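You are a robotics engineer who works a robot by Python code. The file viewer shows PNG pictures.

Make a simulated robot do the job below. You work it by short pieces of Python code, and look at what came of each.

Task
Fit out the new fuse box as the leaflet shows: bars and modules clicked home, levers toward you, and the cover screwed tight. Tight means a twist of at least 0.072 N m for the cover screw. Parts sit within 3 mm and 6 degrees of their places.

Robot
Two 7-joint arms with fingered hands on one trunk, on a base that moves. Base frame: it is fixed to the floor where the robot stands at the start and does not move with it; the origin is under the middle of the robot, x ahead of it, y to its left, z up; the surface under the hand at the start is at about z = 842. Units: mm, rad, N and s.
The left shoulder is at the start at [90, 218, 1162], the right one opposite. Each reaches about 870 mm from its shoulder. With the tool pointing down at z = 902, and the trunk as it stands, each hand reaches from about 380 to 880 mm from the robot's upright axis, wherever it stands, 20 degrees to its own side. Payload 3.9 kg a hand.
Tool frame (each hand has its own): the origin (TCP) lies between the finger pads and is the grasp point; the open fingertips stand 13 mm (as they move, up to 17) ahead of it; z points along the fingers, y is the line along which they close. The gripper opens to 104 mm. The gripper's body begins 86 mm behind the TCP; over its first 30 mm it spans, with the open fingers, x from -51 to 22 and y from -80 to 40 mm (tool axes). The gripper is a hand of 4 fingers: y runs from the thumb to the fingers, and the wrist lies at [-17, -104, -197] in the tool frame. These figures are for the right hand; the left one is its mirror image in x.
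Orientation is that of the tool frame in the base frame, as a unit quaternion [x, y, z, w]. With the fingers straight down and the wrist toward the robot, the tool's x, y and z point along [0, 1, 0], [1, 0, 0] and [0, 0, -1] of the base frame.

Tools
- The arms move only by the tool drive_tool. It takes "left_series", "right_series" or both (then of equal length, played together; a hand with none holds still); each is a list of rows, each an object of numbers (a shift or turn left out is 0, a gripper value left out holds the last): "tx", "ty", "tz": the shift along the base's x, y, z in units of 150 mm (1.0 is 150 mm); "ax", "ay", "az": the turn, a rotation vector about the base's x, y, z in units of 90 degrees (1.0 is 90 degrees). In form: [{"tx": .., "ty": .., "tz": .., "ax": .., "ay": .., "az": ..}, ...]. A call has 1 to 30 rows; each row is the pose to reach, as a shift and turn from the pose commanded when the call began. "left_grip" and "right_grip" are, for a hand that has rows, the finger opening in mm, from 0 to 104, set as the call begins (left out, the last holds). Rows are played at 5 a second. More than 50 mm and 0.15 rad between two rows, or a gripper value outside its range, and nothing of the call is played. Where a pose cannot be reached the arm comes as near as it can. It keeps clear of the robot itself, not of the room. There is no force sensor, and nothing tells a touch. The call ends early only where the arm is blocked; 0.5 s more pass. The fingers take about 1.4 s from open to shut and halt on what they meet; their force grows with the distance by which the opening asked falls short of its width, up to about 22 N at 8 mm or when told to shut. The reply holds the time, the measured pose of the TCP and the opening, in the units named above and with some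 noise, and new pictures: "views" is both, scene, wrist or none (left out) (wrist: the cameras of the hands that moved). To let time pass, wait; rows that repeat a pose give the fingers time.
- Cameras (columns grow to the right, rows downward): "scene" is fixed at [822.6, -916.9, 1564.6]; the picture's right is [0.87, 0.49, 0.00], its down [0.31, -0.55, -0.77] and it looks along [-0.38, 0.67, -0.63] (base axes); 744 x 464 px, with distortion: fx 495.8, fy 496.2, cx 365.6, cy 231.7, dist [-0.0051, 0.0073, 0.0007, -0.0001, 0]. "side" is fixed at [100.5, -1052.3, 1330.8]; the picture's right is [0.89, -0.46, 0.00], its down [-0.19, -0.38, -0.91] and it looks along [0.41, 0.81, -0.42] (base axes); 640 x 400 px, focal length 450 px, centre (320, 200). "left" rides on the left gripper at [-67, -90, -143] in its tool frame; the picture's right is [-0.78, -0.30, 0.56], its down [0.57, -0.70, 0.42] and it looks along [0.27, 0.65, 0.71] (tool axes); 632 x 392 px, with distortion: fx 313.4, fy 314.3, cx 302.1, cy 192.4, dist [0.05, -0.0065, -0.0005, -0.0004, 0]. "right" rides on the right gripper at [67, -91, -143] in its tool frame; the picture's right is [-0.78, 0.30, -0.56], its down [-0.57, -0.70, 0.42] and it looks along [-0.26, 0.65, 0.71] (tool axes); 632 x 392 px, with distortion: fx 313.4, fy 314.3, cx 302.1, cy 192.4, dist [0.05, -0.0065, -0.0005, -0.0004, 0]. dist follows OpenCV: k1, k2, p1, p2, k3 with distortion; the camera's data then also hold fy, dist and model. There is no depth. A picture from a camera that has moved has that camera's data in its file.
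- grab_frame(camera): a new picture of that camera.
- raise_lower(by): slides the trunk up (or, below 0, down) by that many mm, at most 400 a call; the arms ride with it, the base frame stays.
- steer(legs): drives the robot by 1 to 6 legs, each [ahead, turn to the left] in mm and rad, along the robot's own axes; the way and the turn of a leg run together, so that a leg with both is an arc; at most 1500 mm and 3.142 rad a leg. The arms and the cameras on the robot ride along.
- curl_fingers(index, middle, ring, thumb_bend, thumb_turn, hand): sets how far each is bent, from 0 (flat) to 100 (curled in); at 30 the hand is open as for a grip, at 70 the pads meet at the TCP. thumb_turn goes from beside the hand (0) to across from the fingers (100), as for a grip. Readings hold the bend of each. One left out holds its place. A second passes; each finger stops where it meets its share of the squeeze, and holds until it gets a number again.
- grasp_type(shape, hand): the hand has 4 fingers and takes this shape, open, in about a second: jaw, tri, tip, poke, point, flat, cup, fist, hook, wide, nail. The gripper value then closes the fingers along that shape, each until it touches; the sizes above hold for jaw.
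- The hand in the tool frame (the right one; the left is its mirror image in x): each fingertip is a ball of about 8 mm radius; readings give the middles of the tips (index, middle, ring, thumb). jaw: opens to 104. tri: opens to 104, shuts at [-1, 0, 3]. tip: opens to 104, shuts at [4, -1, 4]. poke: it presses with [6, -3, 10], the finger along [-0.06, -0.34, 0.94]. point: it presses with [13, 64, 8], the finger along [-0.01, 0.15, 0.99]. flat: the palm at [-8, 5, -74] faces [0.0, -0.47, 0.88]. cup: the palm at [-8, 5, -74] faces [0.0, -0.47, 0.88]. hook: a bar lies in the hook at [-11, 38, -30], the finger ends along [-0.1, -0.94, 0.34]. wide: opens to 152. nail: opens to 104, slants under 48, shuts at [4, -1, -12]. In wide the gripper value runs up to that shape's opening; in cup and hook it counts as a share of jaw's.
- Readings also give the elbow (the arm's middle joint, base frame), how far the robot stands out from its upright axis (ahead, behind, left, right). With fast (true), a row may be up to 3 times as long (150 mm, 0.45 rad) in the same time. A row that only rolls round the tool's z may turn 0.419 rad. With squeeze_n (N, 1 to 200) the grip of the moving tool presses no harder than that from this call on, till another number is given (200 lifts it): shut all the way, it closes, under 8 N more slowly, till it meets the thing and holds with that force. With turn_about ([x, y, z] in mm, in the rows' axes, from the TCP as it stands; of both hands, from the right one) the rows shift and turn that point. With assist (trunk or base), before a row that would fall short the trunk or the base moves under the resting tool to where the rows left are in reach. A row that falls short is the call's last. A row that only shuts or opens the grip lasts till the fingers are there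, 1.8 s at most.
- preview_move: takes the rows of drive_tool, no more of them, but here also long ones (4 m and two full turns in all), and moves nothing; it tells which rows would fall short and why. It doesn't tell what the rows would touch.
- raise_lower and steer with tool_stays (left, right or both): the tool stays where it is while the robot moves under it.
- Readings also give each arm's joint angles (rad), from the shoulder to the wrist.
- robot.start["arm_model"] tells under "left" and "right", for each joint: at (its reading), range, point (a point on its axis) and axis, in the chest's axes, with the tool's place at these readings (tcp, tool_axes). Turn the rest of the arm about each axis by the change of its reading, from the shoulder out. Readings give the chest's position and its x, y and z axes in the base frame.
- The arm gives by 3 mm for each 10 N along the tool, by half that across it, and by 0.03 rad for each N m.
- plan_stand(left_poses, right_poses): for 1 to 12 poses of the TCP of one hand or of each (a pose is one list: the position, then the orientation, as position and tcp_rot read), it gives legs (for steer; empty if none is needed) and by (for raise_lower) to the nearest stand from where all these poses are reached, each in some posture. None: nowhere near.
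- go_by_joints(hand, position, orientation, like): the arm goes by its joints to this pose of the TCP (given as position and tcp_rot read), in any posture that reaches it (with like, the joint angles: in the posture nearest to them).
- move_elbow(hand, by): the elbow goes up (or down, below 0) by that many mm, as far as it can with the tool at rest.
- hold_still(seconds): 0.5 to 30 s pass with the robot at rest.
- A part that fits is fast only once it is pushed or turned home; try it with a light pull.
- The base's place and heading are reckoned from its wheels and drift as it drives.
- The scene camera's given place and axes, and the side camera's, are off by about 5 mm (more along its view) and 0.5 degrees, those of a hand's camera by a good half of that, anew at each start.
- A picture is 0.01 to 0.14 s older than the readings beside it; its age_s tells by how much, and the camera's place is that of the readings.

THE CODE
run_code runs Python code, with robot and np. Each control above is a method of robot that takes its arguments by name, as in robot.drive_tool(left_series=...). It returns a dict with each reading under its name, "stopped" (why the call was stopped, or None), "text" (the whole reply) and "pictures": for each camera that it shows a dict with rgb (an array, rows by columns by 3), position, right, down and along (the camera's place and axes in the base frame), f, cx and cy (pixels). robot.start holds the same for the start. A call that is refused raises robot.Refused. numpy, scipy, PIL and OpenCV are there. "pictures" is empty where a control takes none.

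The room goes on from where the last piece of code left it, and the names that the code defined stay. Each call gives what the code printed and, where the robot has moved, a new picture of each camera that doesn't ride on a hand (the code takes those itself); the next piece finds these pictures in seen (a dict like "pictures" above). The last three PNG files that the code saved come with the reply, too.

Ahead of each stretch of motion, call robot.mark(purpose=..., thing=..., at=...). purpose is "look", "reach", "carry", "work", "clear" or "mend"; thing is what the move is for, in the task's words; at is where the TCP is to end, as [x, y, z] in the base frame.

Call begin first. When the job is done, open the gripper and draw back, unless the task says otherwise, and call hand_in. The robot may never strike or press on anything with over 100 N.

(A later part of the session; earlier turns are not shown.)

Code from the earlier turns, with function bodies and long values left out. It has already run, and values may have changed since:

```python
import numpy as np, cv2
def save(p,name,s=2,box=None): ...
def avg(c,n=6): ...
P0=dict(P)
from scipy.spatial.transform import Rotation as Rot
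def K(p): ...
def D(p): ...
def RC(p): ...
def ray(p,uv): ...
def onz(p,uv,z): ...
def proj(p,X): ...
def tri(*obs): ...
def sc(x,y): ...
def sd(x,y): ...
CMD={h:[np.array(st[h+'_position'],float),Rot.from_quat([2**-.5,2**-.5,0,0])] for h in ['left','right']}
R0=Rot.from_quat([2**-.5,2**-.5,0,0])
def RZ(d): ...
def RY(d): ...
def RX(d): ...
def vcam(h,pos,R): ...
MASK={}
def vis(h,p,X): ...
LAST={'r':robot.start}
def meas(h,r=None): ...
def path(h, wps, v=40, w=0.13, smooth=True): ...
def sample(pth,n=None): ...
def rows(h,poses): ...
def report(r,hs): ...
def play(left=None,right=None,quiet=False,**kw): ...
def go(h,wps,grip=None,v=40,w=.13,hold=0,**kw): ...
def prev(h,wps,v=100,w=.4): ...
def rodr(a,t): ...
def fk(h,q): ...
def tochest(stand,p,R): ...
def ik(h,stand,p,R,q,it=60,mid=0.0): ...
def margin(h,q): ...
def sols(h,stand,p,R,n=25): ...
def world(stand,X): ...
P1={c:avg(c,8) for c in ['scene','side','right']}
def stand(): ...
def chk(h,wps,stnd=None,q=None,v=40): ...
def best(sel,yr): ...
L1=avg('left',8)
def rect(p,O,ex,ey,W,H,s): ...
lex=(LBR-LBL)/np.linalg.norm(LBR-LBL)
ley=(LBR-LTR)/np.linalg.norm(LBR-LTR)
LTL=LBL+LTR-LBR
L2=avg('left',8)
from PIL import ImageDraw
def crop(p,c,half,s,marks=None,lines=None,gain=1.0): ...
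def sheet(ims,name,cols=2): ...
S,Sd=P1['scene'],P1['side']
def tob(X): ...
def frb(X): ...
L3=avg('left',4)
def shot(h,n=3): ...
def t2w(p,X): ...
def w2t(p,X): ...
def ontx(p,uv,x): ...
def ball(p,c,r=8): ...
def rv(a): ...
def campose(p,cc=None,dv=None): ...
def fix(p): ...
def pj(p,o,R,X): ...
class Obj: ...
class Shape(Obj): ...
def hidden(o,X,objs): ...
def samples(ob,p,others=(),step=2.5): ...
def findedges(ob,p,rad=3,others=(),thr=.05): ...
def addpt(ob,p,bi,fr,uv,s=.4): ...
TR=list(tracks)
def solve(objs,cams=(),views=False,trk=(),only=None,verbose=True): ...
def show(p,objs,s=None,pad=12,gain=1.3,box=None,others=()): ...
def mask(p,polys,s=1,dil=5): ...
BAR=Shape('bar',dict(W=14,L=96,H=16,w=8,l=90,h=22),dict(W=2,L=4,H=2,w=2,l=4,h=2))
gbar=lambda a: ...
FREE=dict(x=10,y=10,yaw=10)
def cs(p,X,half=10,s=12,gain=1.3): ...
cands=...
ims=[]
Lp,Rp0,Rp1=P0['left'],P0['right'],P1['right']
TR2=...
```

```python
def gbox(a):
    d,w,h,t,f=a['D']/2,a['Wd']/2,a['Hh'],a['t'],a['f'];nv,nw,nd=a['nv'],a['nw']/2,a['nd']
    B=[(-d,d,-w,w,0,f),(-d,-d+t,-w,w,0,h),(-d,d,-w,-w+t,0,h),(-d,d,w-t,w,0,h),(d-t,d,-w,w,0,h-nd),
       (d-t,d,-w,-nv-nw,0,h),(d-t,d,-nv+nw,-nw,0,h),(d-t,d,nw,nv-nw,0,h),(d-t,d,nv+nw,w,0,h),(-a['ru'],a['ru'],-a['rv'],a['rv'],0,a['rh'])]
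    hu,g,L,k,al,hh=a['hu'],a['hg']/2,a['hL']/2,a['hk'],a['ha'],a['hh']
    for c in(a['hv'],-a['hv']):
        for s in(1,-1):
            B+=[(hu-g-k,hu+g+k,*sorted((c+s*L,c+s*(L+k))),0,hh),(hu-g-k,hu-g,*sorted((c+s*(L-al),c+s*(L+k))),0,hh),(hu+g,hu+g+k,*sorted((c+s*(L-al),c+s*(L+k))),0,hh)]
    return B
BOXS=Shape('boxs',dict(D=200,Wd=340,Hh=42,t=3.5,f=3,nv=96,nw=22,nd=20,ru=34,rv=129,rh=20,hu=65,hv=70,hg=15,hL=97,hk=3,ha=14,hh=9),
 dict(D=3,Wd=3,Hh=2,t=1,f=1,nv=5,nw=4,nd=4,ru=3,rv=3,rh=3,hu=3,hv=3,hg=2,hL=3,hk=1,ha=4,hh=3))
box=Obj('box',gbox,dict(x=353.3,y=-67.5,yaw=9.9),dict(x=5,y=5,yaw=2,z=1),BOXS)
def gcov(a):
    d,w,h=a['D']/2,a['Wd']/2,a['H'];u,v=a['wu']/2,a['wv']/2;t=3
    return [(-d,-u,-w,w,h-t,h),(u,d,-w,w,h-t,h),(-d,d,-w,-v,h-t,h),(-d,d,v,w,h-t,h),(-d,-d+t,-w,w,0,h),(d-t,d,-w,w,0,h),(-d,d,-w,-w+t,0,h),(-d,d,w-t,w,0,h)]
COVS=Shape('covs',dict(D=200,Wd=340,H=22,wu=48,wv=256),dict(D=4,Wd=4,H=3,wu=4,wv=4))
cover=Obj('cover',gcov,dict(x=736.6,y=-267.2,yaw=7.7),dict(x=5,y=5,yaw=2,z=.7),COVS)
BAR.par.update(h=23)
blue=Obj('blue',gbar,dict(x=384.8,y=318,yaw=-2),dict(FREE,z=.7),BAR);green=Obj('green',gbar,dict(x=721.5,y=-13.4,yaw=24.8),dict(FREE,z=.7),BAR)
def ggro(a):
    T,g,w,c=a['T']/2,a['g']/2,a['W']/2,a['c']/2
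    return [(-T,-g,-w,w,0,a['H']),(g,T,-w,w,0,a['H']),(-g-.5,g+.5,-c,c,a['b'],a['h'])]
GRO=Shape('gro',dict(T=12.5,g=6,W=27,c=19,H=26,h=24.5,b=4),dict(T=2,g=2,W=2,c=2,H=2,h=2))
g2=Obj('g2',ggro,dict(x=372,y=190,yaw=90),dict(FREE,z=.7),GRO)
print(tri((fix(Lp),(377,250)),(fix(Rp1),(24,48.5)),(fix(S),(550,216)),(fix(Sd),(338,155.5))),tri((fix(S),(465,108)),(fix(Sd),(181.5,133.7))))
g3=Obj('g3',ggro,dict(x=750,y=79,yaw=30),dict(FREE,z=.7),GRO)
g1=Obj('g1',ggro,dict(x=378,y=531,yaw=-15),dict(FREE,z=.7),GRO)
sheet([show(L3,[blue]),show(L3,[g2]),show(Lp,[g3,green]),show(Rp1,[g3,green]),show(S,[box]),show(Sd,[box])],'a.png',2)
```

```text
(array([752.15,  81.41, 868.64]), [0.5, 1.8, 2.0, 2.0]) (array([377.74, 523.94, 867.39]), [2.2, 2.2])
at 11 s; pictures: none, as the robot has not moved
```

View /workdir/runs/start0/a.png

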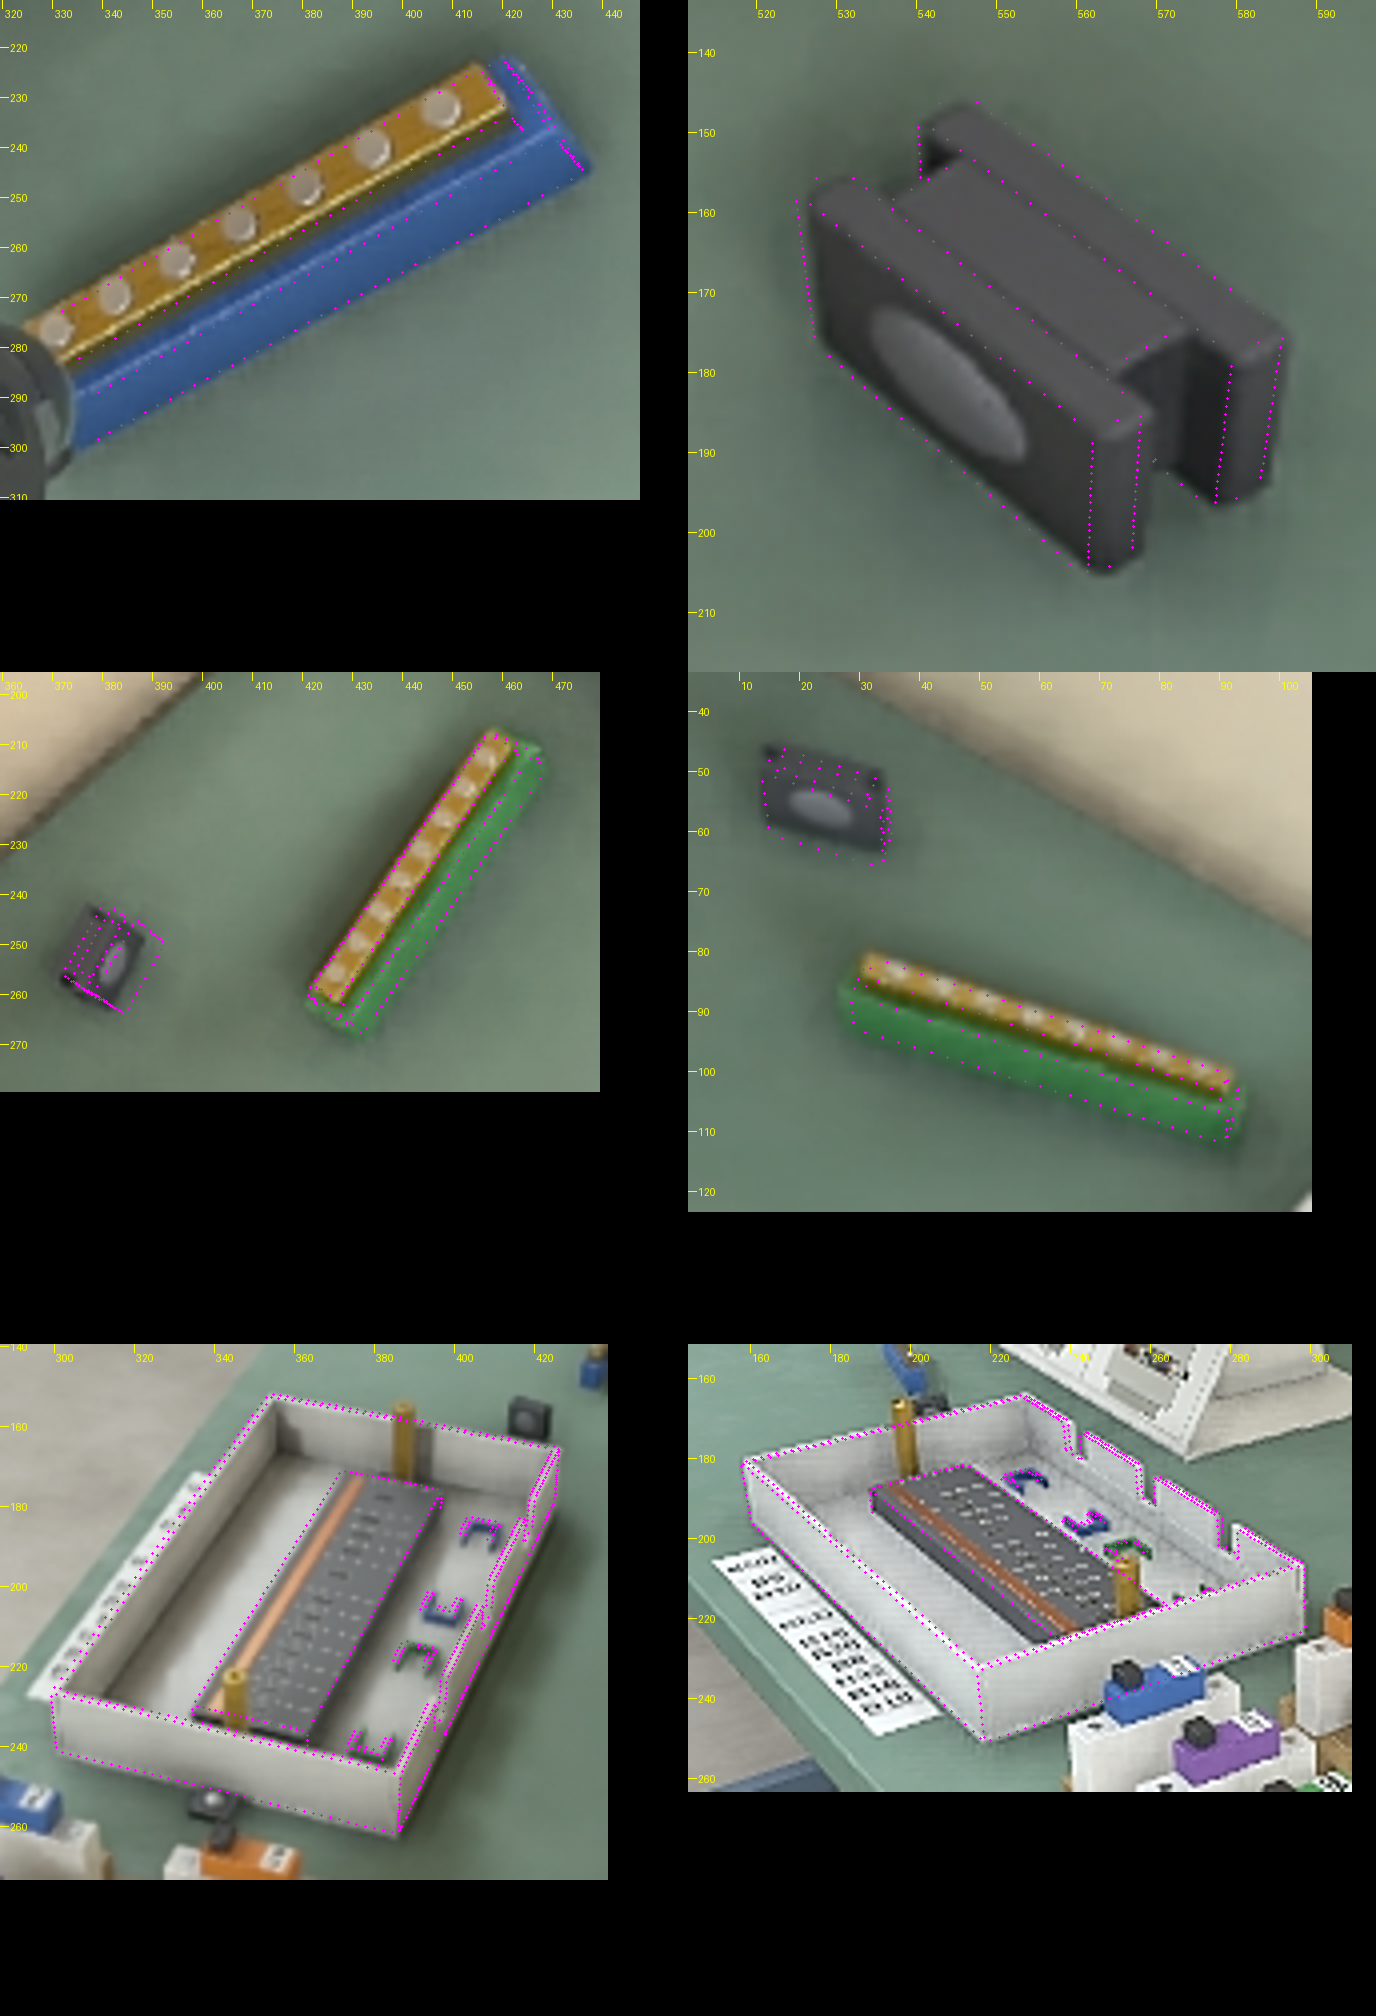

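```python
import time
g3.par.update(x=752.5,y=81.5);g3.prior=dict(g3.par);g1.par.update(x=377.7,y=524);g1.prior=dict(g1.par)
PAIRS={box:[S,Sd,Rp0,Rp1,L3],cover:[S,Sd,Lp,Rp0,Rp1],blue:[L3,S,Sd],green:[Lp,Rp1,S,Sd],g2:[L3,S],g3:[Lp,Rp1,S],g1:[L3,S,Sd]}
t0=time.time()
for rad in (2.5,1.5):
    for o,vs in PAIRS.items():
        for p in vs: findedges(o,p,rad if p['hand'] in('left','right') else min(rad,1.5),others=[box] if o is not box else [])
    solve(list(PAIRS),cams=['left','right','scene','side'],views=True,trk=TR+TR2);print(time.time()-t0)
for o in list(PAIRS)+[BOXS,COVS,BAR,GRO]: print(o)
sheet([show(L3,[blue]),show(L3,[g2]),show(Rp1,[box]),show(L3,[g1],pad=20)],'a.png',2)
q=fix(L3);q['tp'],q['tR']=L3['tp'],L3['tR']
print('index joints',[ontx(q,u,-8.7-7) for u in [(298.3,185.5),(273.3,157)]],ontx(q,(303.5,211.3),-8.7),ontx(q,(278.3,227.7),10.7))
```

```text
rms 0.36 5703
left [ 0.57  0.44 -2.52  0.22  0.04  0.04] +- [1.14 0.97 0.95 0.11 0.11 0.09]
right [-0.93 -2.1  -1.55 -0.06 -0.09  0.04] +- [1.19 1.11 0.95 0.1  0.1  0.1 ]
scene [-2.05 -1.95  2.34  0.12 -0.34 -0.  ] +- [1.8  1.31 2.1  0.06 0.08 0.07]
side [-1.12 -1.5   6.07  0.05 -0.42  0.09] +- [1.86 1.07 2.02 0.05 0.08 0.05]
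14.285491943359375
rms 0.34 5695
left [ 0.84  0.76 -2.57  0.2   0.04  0.03] +- [1.14 0.99 0.96 0.11 0.11 0.09]
right [-1.04 -2.37 -1.33 -0.07 -0.1   0.04] +- [1.19 1.11 0.96 0.1  0.1  0.1 ]
scene [-1.88 -2.65  3.05  0.14 -0.34  0.  ] +- [1.8  1.31 2.13 0.06 0.08 0.07]
side [-1.07 -1.63  6.89  0.04 -0.41  0.12] +- [1.86 1.09 2.03 0.05 0.08 0.05]
26.574192762374878
box x=354.19 y=-69.34 z=841.95 yaw=9.63
cover x=735.73 y=-268.17 z=842.17 yaw=7.71
blue x=384.03 y=316.39 z=842.22 yaw=-1.92
green x=720.65 y=-15.36 z=841.51 yaw=25.42
g2 x=372.58 y=188.14 z=841.72 yaw=90.25
g3 x=753.49 y=81.74 z=841.87 yaw=32.93
g1 x=377.64 y=523.82 z=842.20 yaw=-9.76
boxs D=199.00 Wd=337.93 Hh=45.18 t=3.63 f=3.00 nv=91.22 nw=20.62 nd=21.03 ru=33.68 rv=131.38 rh=20.73 hu=65.81 hv=68.03 hg=15.84 hL=100.03 hk=2.26 ha=18.17 hh=10.43
covs D=200.49 Wd=340.28 H=24.73 wu=46.32 wv=255.12
bar W=12.97 L=98.19 H=21.07 w=8.09 l=90.57 h=27.07
gro T=12.54 g=5.48 W=27.29 c=19.84 H=24.75 h=24.56
index joints [array([-15.7 ,  40.51,  -5.05]), array([-15.7 ,  52.21, -26.04])] [-8.7  28.64  4.37] [10.7  27.61  1.77]
at 11 s; pictures: a.png
```

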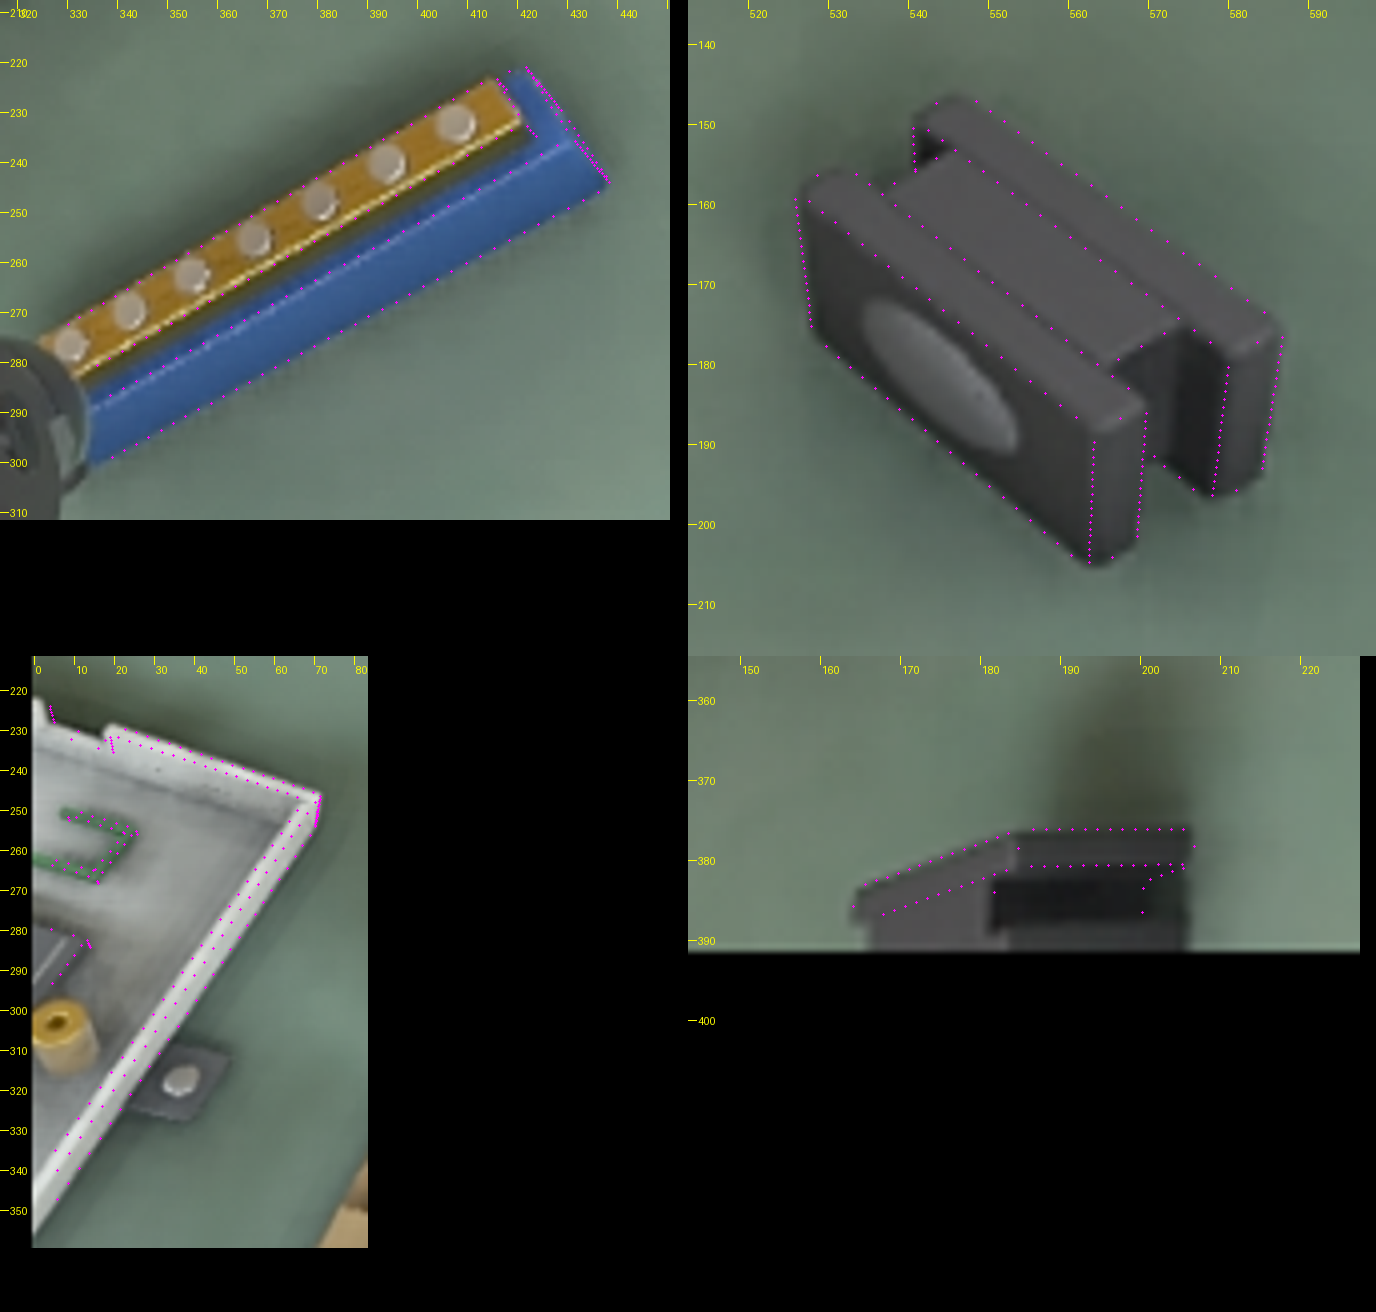

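```python
def tcp_for(Xw,R,pt=(0,0,3.8)): return np.array(Xw,float)-R.apply(pt)
Rg=RZ(blue.par['yaw'])*RY(-9)*R0
pg=tcp_for(blue.w([0,0,14]),Rg,(1,-.5,3.8));print(pg)
robot.mark(purpose='reach',thing='blue bar',at=pg.tolist())
r=go('left',[(pg+[-2,0,25],Rg,25,.08),(pg,Rg,13)])
L4=shot('left');save(L4,'l.png')
mask(L4,[[(0,390),(215,285),(390,222),(440,235),(550,295),(630,420),(560,500),(600,550),(655,550),(672,590),(650,635),(480,668),(330,540),(190,784),(0,784)]],2)
sheet([show(L4,[blue],s=6)],'a.png')
```

```text
[383.89 315.4  860.05]
left pos [382.8 315.3 859.2] err [-1.09 -0.1  -0.85] roterr deg [-0.09 -0.   -0.04] grip 40.3 q [-0.39  0.89 -0.62  1.64 -0.78 -0.32  1.65] elbow [  -6.3  433.  1240.7]
t 12.4 stopped None
at 12 s; pictures: scene, side, l.png, a.png
```

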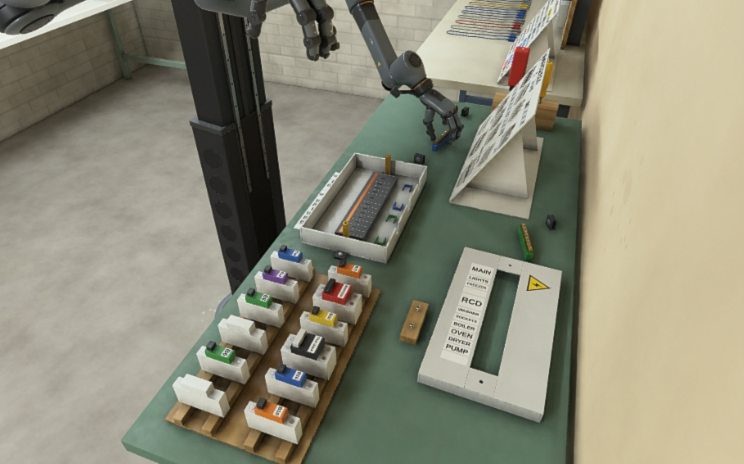

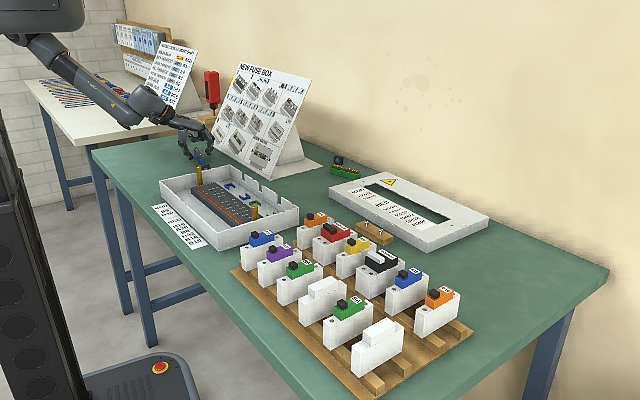

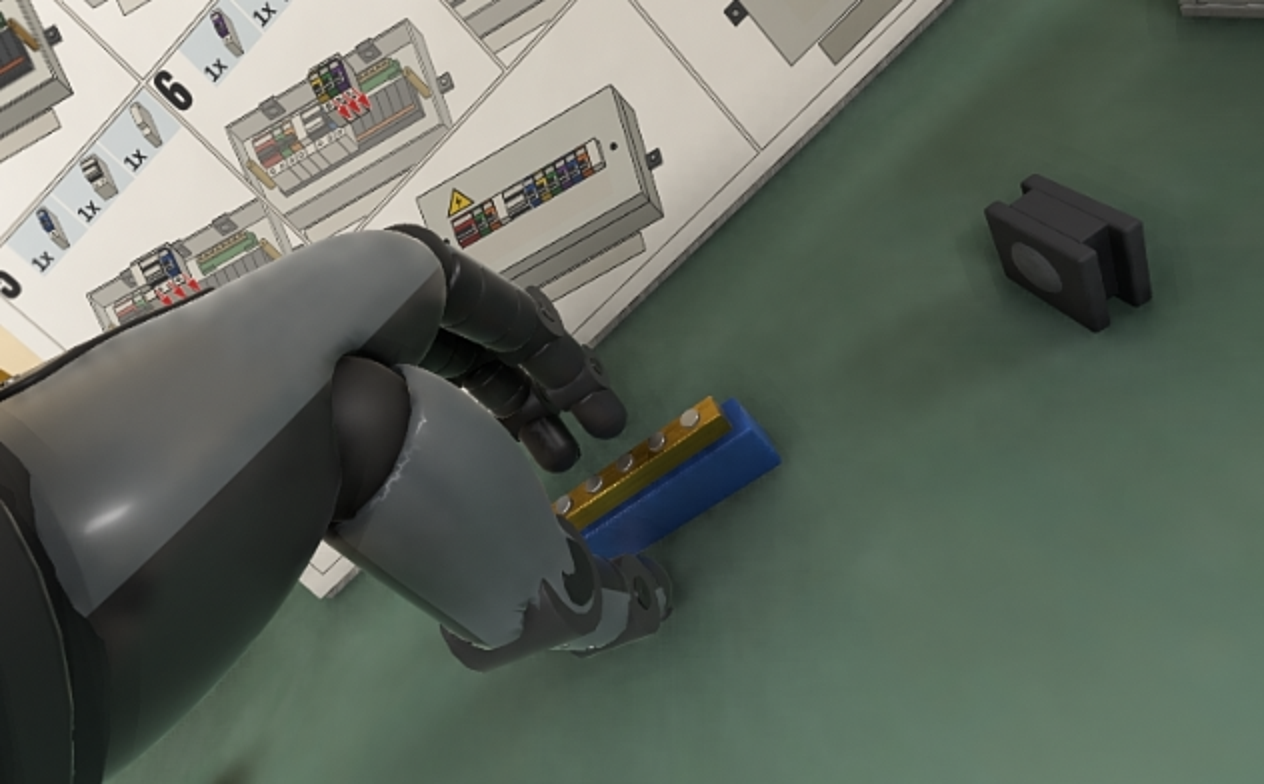

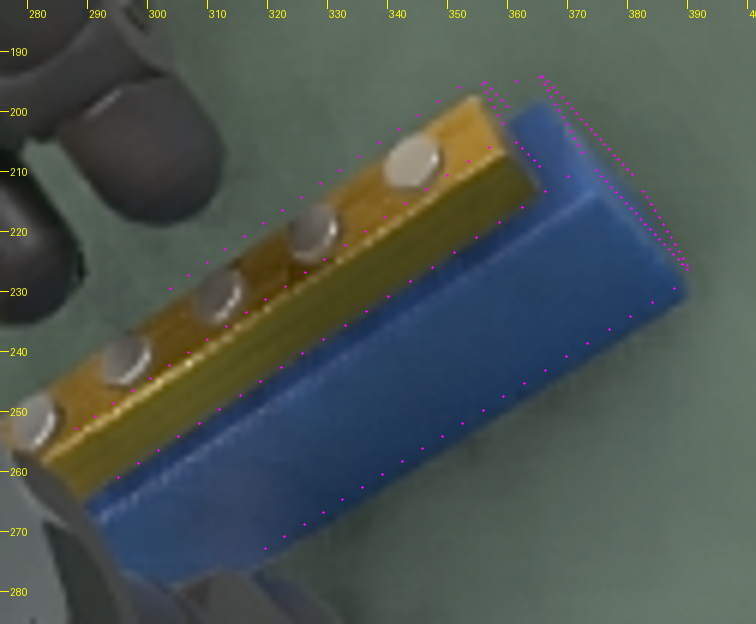

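```python
print(w2t(L4,L4['position']),w2t(L3,L3['position']),(RC(L4)@L4['tR'].as_matrix()).round(3).tolist(),(RC(L3)@L3['tR'].as_matrix()).round(3).tolist())
def planetracks(views,O,ex,ey,W,H,s_=3,hw=30,stp=55,sr=15,minev=2.0):
    recs=[];oks=[];fv=[fix(p) for p in views];out=[]
    for p,q in zip(views,fv):
        recs.append(cv2.cvtColor(rect(q,O,ex,ey,W,H,s_),cv2.COLOR_RGB2GRAY).astype(np.float32))
        m=dict(q);m['rgb']=(255*(1-p['mask'])).astype(np.uint8) if 'mask' in p else np.full(p['rgb'].shape[:2],255,np.uint8);oks.append(rect(m,O,ex,ey,W,H,s_)>250)
    w3=lambda x,y:O+ex*x/s_+ey*y/s_
    for y in range(hw+sr,int(H*s_)-hw-sr,stp):
      for x in range(hw+sr,int(W*s_)-hw-sr,stp):
        av=[i for i in range(len(views)) if oks[i][y-hw-8:y+hw+8,x-hw-8:x+hw+8].all()]
        if len(av)<2: continue
        g=cv2.GaussianBlur(recs[av[0]][y-hw:y+hw,x-hw:x+hw],(0,0),2);gy,gx=np.gradient(g)
        if np.linalg.eigvalsh([[(gx*gx).mean(),(gx*gy).mean()],[(gx*gy).mean(),(gy*gy).mean()]])[0]<minev: continue
        tr=[(views[av[0]],proj(fv[av[0]],w3(x,y))[0])]
        for i in av[1:]:
            c=cv2.matchTemplate(cv2.GaussianBlur(recs[i][y-hw-sr:y+hw+sr,x-hw-sr:x+hw+sr],(0,0),2),g,cv2.TM_CCOEFF_NORMED);j,k=np.unravel_index(c.argmax(),c.shape)
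            if c.max()<.88 or min(j,k)==0 or max(j,k)==2*sr: continue
            dx=.5*(c[j,k-1]-c[j,k+1])/(c[j,k-1]-2*c[j,k]+c[j,k+1]);dy=.5*(c[j-1,k]-c[j+1,k])/(c[j-1,k]-2*c[j,k]+c[j+1,k])
            tr.append((views[i],proj(fv[i],w3(x+k-sr+dx,y+j-sr+dy))[0]))
        if len(tr)>1: out.append(tr)
    return out
XL=np.array([tri(*[(fix(p),u) for p,u in t])[0] for t in TR]);c=XL.mean(0);n=np.linalg.svd(XL-c)[2][2]
O=LTL-n*((LTL-c)@n);ex=lex-n*(lex@n);ex/=np.linalg.norm(ex);ey=ley-n*(ley@n);ey/=np.linalg.norm(ey)
TR=planetracks([L1,L2,L3,L4,Lp],O,ex,ey,425,305,stp=48);print(len(TR),[sum(any(o[0] is p for o in t) for t in TR) for p in [L1,L2,L3,L4,Lp]])
TR2+=[[(L3,(407.6,232)),(L4,(344,208))],[(L3,(394,240)),(L4,(327.4,219.5))],[(L3,(380.4,247.5)),(L4,(311.4,230.2))],[(L3,(367.2,255)),(L4,(296.2,240.8))]]
for p,pts in ((L3,[(0,(0,0,0),(438.2,244.4)),(0,(0,0,1),(430.8,235.6)),(0,(1,0,1),(421,221)),(1,(0,0,1),(420.8,231.5)),(1,(1,0,1),(414.8,222.5))]),(L4,[(0,(0,0,0),(390.3,230.7)),(0,(0,0,1),(374.6,213)),(0,(1,0,1),(365.5,197.8)),(1,(0,0,1),(359.8,206.5)),(1,(1,0,1),(354.5,197))])):
    for b,f,u in pts: addpt(blue,p,b,f,u,.3)
for o in PAIRS:
    for x in o.obs:
        if x['kind']=='e' and x['p']['hand'] in('scene','side'): x['s']=x['s']*2
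blue.obs=[x for x in blue.obs if x['kind']=='p' or x['p'] is not L3]
solve(list(PAIRS),cams=['left','right','scene','side'],views=True,trk=TR+TR2)
for o in (blue,g2):
    for p in (L3,L4): findedges(o,p,2)
solve(list(PAIRS),cams=['left','right','scene','side'],views=True,trk=TR+TR2)
for o in list(PAIRS)+[BOXS,COVS,BAR,GRO]: print(o)
print([p['dv'] for p in [L1,L2,L3,L4]])
sheet([show(L4,[blue],s=6),show(L4,[g2],s=6)],'a.png')
```

```text
[ -66.87  -90.76 -144.07] [ -66.87  -89.5  -142.86] [[-0.775, -0.295, 0.559], [0.573, -0.7, 0.425], [0.266, 0.65, 0.712]] [[-0.777, -0.296, 0.556], [0.573, -0.699, 0.428], [0.263, 0.651, 0.712]]
122 [59, 97, 75, 46, 9]
rms 0.25 6164
left [ 0.5   1.1  -3.    0.19  0.02 -0.  ] +- [0.98 0.92 0.92 0.1  0.1  0.08]
right [-0.82 -2.13 -1.87 -0.09 -0.06  0.06] +- [1.19 1.11 0.97 0.1  0.1  0.1 ]
scene [-2.26 -3.03  2.02  0.16 -0.35  0.04] +- [1.97 1.6  2.09 0.08 0.09 0.1 ]
side [-0.86 -1.82  5.77  0.06 -0.38  0.12] +- [2.07 1.57 2.15 0.08 0.09 0.07]
rms 0.26 6609
left [ 0.49  1.1  -3.01  0.19  0.03  0.  ] +- [0.97 0.91 0.91 0.09 0.1  0.08]
right [-0.79 -2.18 -1.9  -0.09 -0.06  0.06] +- [1.19 1.1  0.97 0.1  0.1  0.1 ]
scene [-2.24 -3.05  2.05  0.16 -0.35  0.05] +- [1.97 1.59 2.07 0.08 0.09 0.1 ]
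side [-0.89 -1.82  5.83  0.06 -0.38  0.12] +- [2.07 1.57 2.14 0.08 0.09 0.07]
box x=353.65 y=-69.58 z=841.95 yaw=9.69
cover x=735.81 y=-267.66 z=841.94 yaw=7.73
blue x=383.24 y=317.68 z=841.62 yaw=-1.91
green x=720.54 y=-14.55 z=841.72 yaw=25.38
g2 x=371.05 y=188.99 z=841.91 yaw=90.41
g3 x=753.42 y=82.69 z=841.86 yaw=33.21
g1 x=377.30 y=525.48 z=842.10 yaw=-10.00
boxs D=199.30 Wd=337.10 Hh=44.80 t=3.81 f=3.00 nv=93.61 nw=21.83 nd=21.08 ru=33.70 rv=130.16 rh=20.46 hu=65.48 hv=68.08 hg=14.87 hL=97.98 hk=2.88 ha=16.51 hh=10.45
covs D=200.66 Wd=340.78 H=24.72 wu=46.36 wv=255.54
bar W=12.64 L=98.44 H=20.15 w=8.04 l=90.98 h=27.41
gro T=12.41 g=5.47 W=27.30 c=19.95 H=24.91 h=24.88
[array([-0.39, -0.45,  0.01, -0.04,  0.04, -0.04]), array([ 0.4 , -0.25, -0.43,  0.08,  0.  , -0.06]), array([-0.78,  0.41, -0.27,  0.11,  0.02,  0.03]), array([ 0.57, -0.4 ,  0.22, -0.03, -0.  ,  0.04])]
at 12 s; pictures: a.png
```

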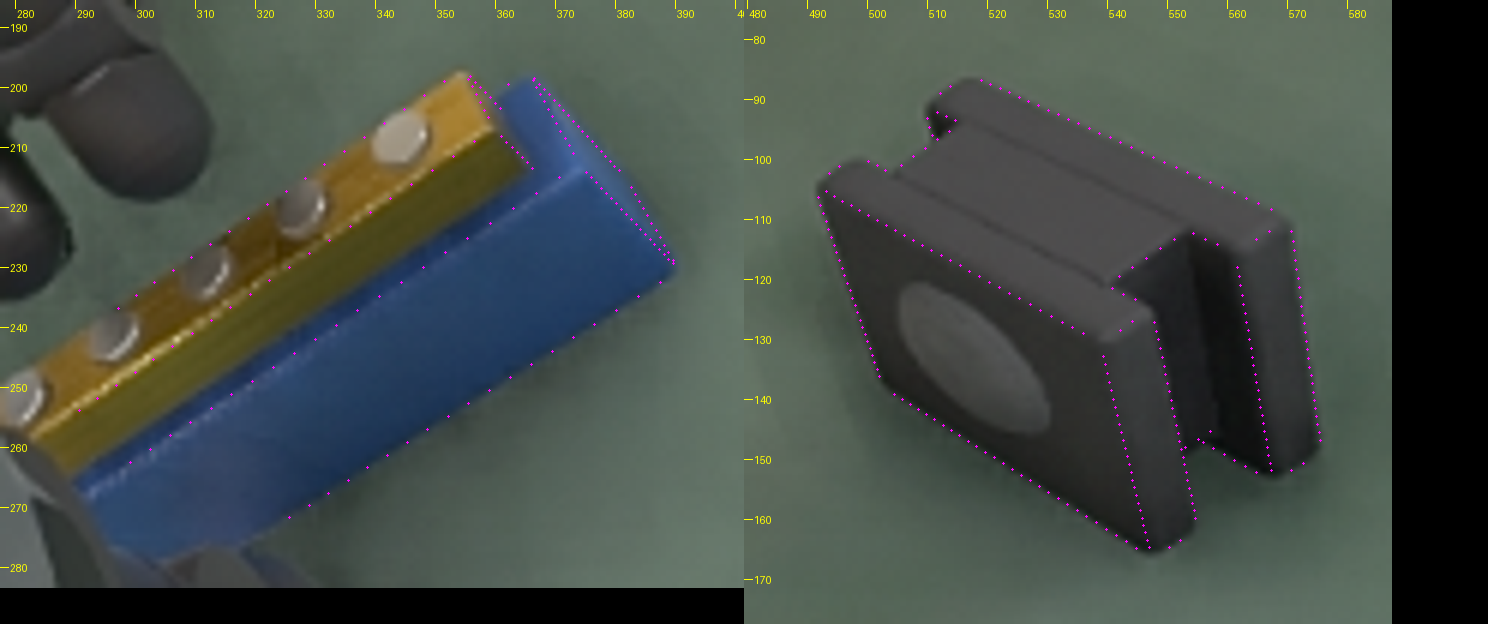

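```python
def orth(M): U,S_,Vt=np.linalg.svd(np.array(M,float));return U@Vt
MOUNT={'left':(np.array([-67,-90.5,-143.2]),orth([[-.776,-.296,.557],[.573,-.70,.426],[.265,.65,.712]])),
       'right':(np.array([67,-90.5,-143.2]),orth([[-.776,.296,-.557],[-.573,-.70,.426],[-.265,.65,.712]]))}
def shot(h,n=3,wc=.0):
    p=avg(h,n);r=LAST['r'];p['hand']=h;p['tips']=np.array(r[h+'_fingertips']);t,M=MOUNT[h]
    R1=Rot.from_matrix(RC(p).T@M);p1=p['position']-R1.apply(t);p2,R2=meas(h,r)
    w=np.array([1,1,wc]);p['tp']=np.average([p1,p2,CMD[h][0]],0,w);p['tR']=Rot.concatenate([R1,R2,CMD[h][1]]).mean(w)
    p['raw']=(p1-CMD[h][0],p2-CMD[h][0]);p['cmd']=list(CMD[h])
    p['position']=p['tp']+p['tR'].apply(t);p['right'],p['down'],p['along']=M@p['tR'].as_matrix().T
    return p
def toolpose(p):
    dv=p.get('dv')
    if dv is None: return p['tp'],p['tR']
    o,R=campose(p,dv=np.zeros(6));piv=o+R.T@np.array([0,30,170.]);Q=rv(dv[3:]);return piv+Q@(p['tp']-piv)+dv[:3],Rot.from_matrix(Q)*p['tR']
def inhand(o,p):
    tp,tR=toolpose(p);t,R=o.T();return tR.inv().apply(t-tp),tR.inv()*Rot.from_matrix(R)
def placed(o,p,ih,name='h',sig=None):
    tp,tR=toolpose(p);t=tp+tR.apply(ih[0]);y,pt,ro=(tR*ih[1]).as_euler('ZYX',degrees=True)
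    return Obj(name,o.geo,dict(x=t[0],y=t[1],z=t[2],yaw=y,pit=pt,rol=ro),sig or dict(x=2,y=2,z=2,yaw=3,pit=5,rol=3),o.shape)
def track(o,ps,rads=(4,2.5,1.5),others=()):
    for rad in rads:
        n=[findedges(o,p,rad,others) for p in ps];r=solve([o],only=ps,verbose=False)
    print(o,n,'rms %.2f'%np.sqrt(np.mean(r.fun**2)),o.sd)
def toolfor(ih,X,R): 
    tR=R*ih[1].inv();return np.array(X,float)-tR.apply(ih[0]),tR
robot.mark(purpose='reach',thing='blue bar',at=pg.tolist())
r=go('left',[(pg,None)],grip=0);print(r['left_fingertips'],r['left_bend'])
L5=shot('left');print(L5['raw']);save(L5,'l.png')
```

```text
left pos [382.9 315.3 859.4] err [-0.99 -0.1  -0.65] roterr deg [-0.1  -0.17  0.04] grip 8.7 q [-0.39  0.89 -0.61  1.64 -0.78 -0.32  1.65] elbow [  -6.3  433.  1240.7]
t 14.7 stopped None
[[-8.7, 11.6, 4.0], [11.3, 11.9, 4.4], [30.6, -7.1, -59.7], [-0.1, -13.2, 2.5]] [67.0, 67.0, 99.0, 66.0, 100.0]
(array([-1.26,  0.36,  0.35]), array([-0.99, -0.1 , -0.65]))
at 15 s; pictures: scene, side, l.png
```

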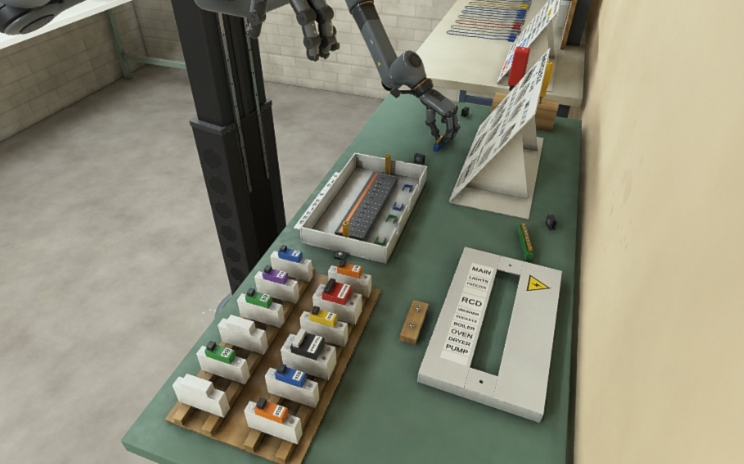

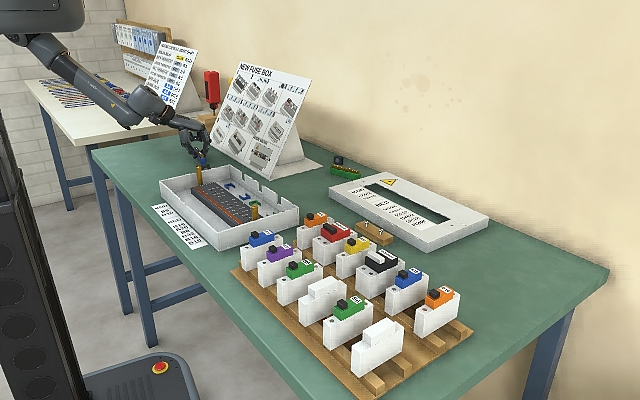

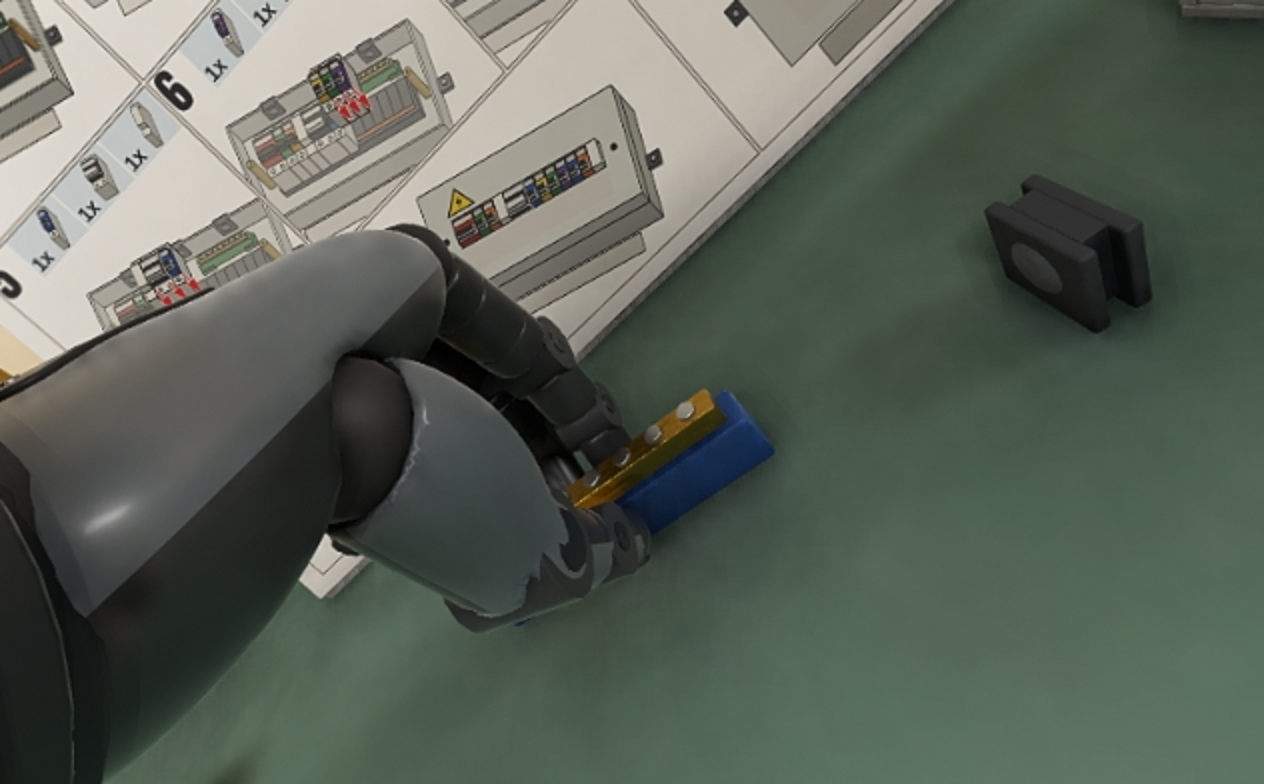

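```python
Rb=RZ(box.par['yaw'])*RY(-11)*R0
ph=tcp_for(box.w([64.5,68,3+14+50]),Rb,(1,-.5,3.8));print(ph)
w=[(pg+[0,0,30],None,15),(pg+[0,-30,70],None,30),(ph+[-8,60,25],Rb,40),(ph,Rb,25)]
chk('left',w)
robot.mark(purpose='carry',thing='blue bar',at=ph.tolist())
r=go('left',w);print(r['left_fingertips'])
L6=shot('left');print(L6['raw']);save(L6,'l.png')
HL_shut=[(0,390),(215,285),(390,222),(440,235),(560,318),(600,385),(632,435),(590,465),(568,490),(580,508),(620,503),(652,535),(650,565),(590,600),(480,635),(330,550),(190,784),(0,784)]
mask(L6,[HL_shut],2);mask(L5,[HL_shut],2)
ih=inhand(blue,L5);hb=placed(blue,L6,ih)
sheet([show(L6,[hb],s=6),show(L6,[box],s=3,others=[hb],box=(300,100,632,392))],'a.png')
```

```text
[405.73   7.28 912.78]
left min margin 0.51 q [-0.07  0.26 -1.07  1.62 -0.8  -1.17  1.5 ] elbow [  61.  272. 1141.]
left pos [406.7   6.3 913.9] err [ 0.97 -0.98  1.12] roterr deg [ 0.13  0.18 -0.14] grip 9.3 q [-0.05  0.28 -1.1   1.63 -0.77 -1.19  1.51] elbow [  66.5  275.1 1141.6]
t 17.6 stopped None
[[-7.5, 11.7, 3.4], [11.3, 11.9, 4.4], [29.7, -5.6, -64.4], [-0.1, -13.2, 2.5]]
(array([-1.48, -3.32,  0.5 ]), array([ 0.97, -0.98,  1.12]))
at 18 s; pictures: scene, side, l.png, a.png
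```

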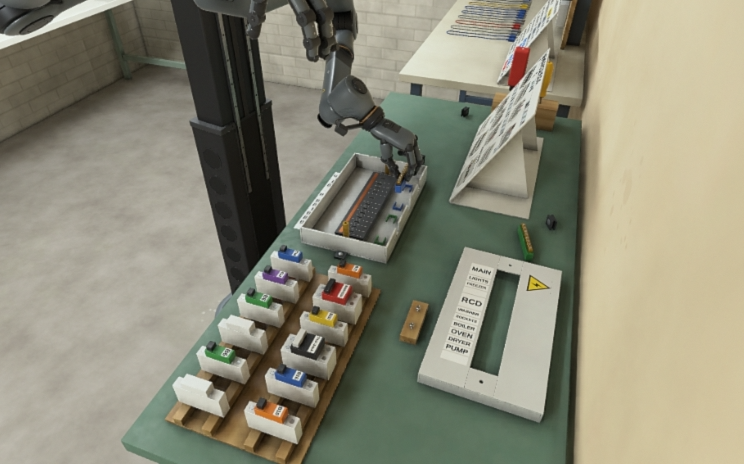

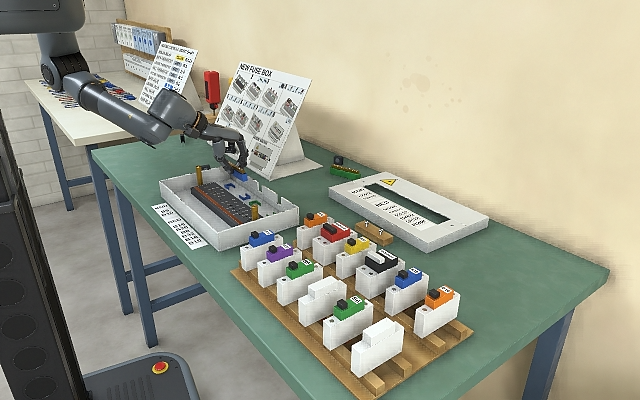

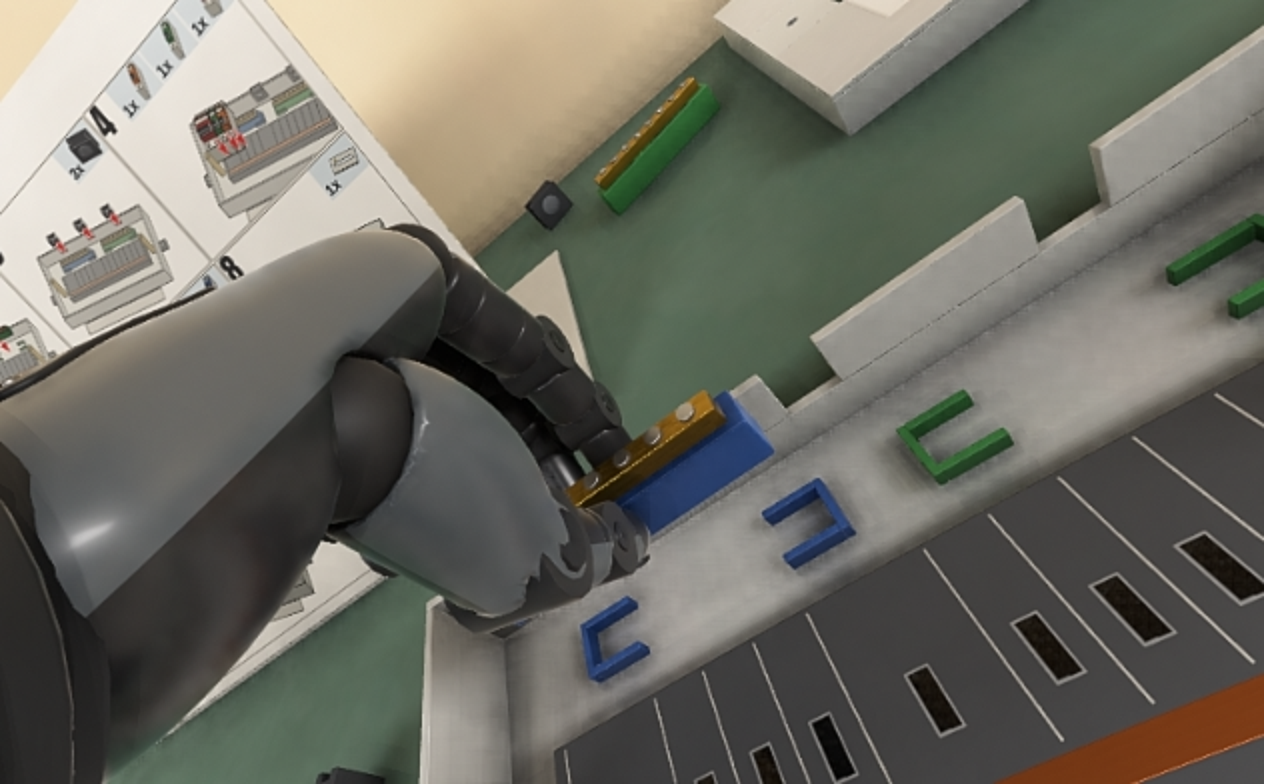

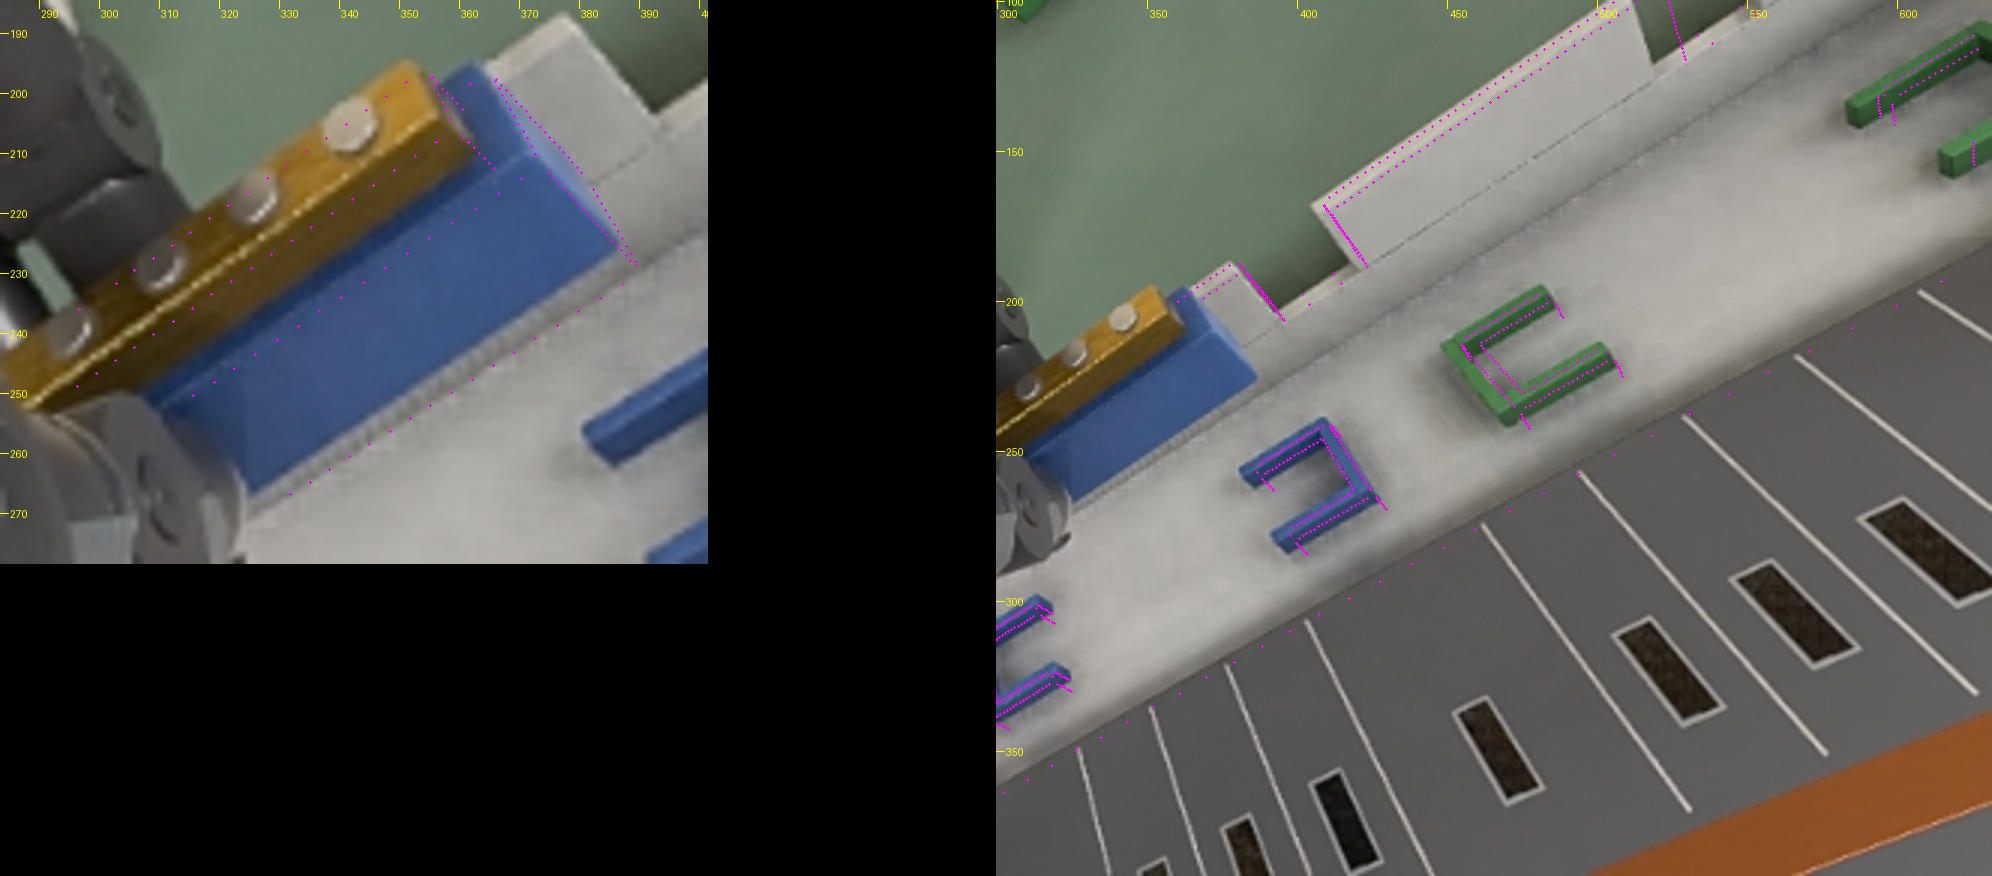

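```python
def rawpose(h,p):
    t,M=MOUNT[h];R1=Rot.from_matrix(RC(p).T@M);return p['position']-R1.apply(t)-CMD[h][0],np.degrees((R1*CMD[h][1].inv()).as_rotvec())
print('pic',rawpose('left',robot.grab_frame(camera='left')['pictures']['left']))
for i in range(3):
    r=robot.hold_still(seconds=.5);LAST['r']=r;p,R=meas('left')
    pic=robot.grab_frame(camera='left')['pictures']['left']
    q=np.array(r['left_joint angles']);f=fk('left',q)[0]+r['chest position']
    g=lambda a:cv2.cvtColor(a,cv2.COLOR_RGB2GRAY)[0:256,370:626].astype(np.float32)
    print('read',p-CMD['left'][0],np.degrees((R*CMD['left'][1].inv()).as_rotvec()),'pic',*rawpose('left',pic),'fk',f-CMD['left'][0],r['chest position'],np.round(cv2.phaseCorrelate(g(L6['rgb']),g(pic['rgb']))[0],2))
```

```text
pic (array([-1.48, -3.32,  0.5 ]), array([ 0.06,  0.29, -0.09]))
read [ 1.47 -0.78  0.72] [ 0.04  0.26 -0.23] pic [ 0.82 -1.   -0.52] [ 0.02  0.32 -0.14] fk [ 1.05 -1.37  1.05] [0.7, -0.3, 1427.2] [ 0.18 -0.13]
read [-0.13 -1.18 -0.18] [ 0.04  0.26 -0.23] pic [ 0.63 -0.53 -0.53] [ 0.01  0.32 -0.15] fk [ 0.85 -0.87  1.05] [0.5, 0.2, 1427.2] [ 0.64 -0.38]
read [-0.13 -1.08 -0.18] [ 0.04  0.26 -0.23] pic [-0.43 -1.77  0.5 ] [-0.02  0.33 -0.19] fk [ 0.45 -1.57  1.25] [0.1, -0.5, 1427.4] [ 0.68 -0.46]
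at 19 s; pictures: scene, side
```

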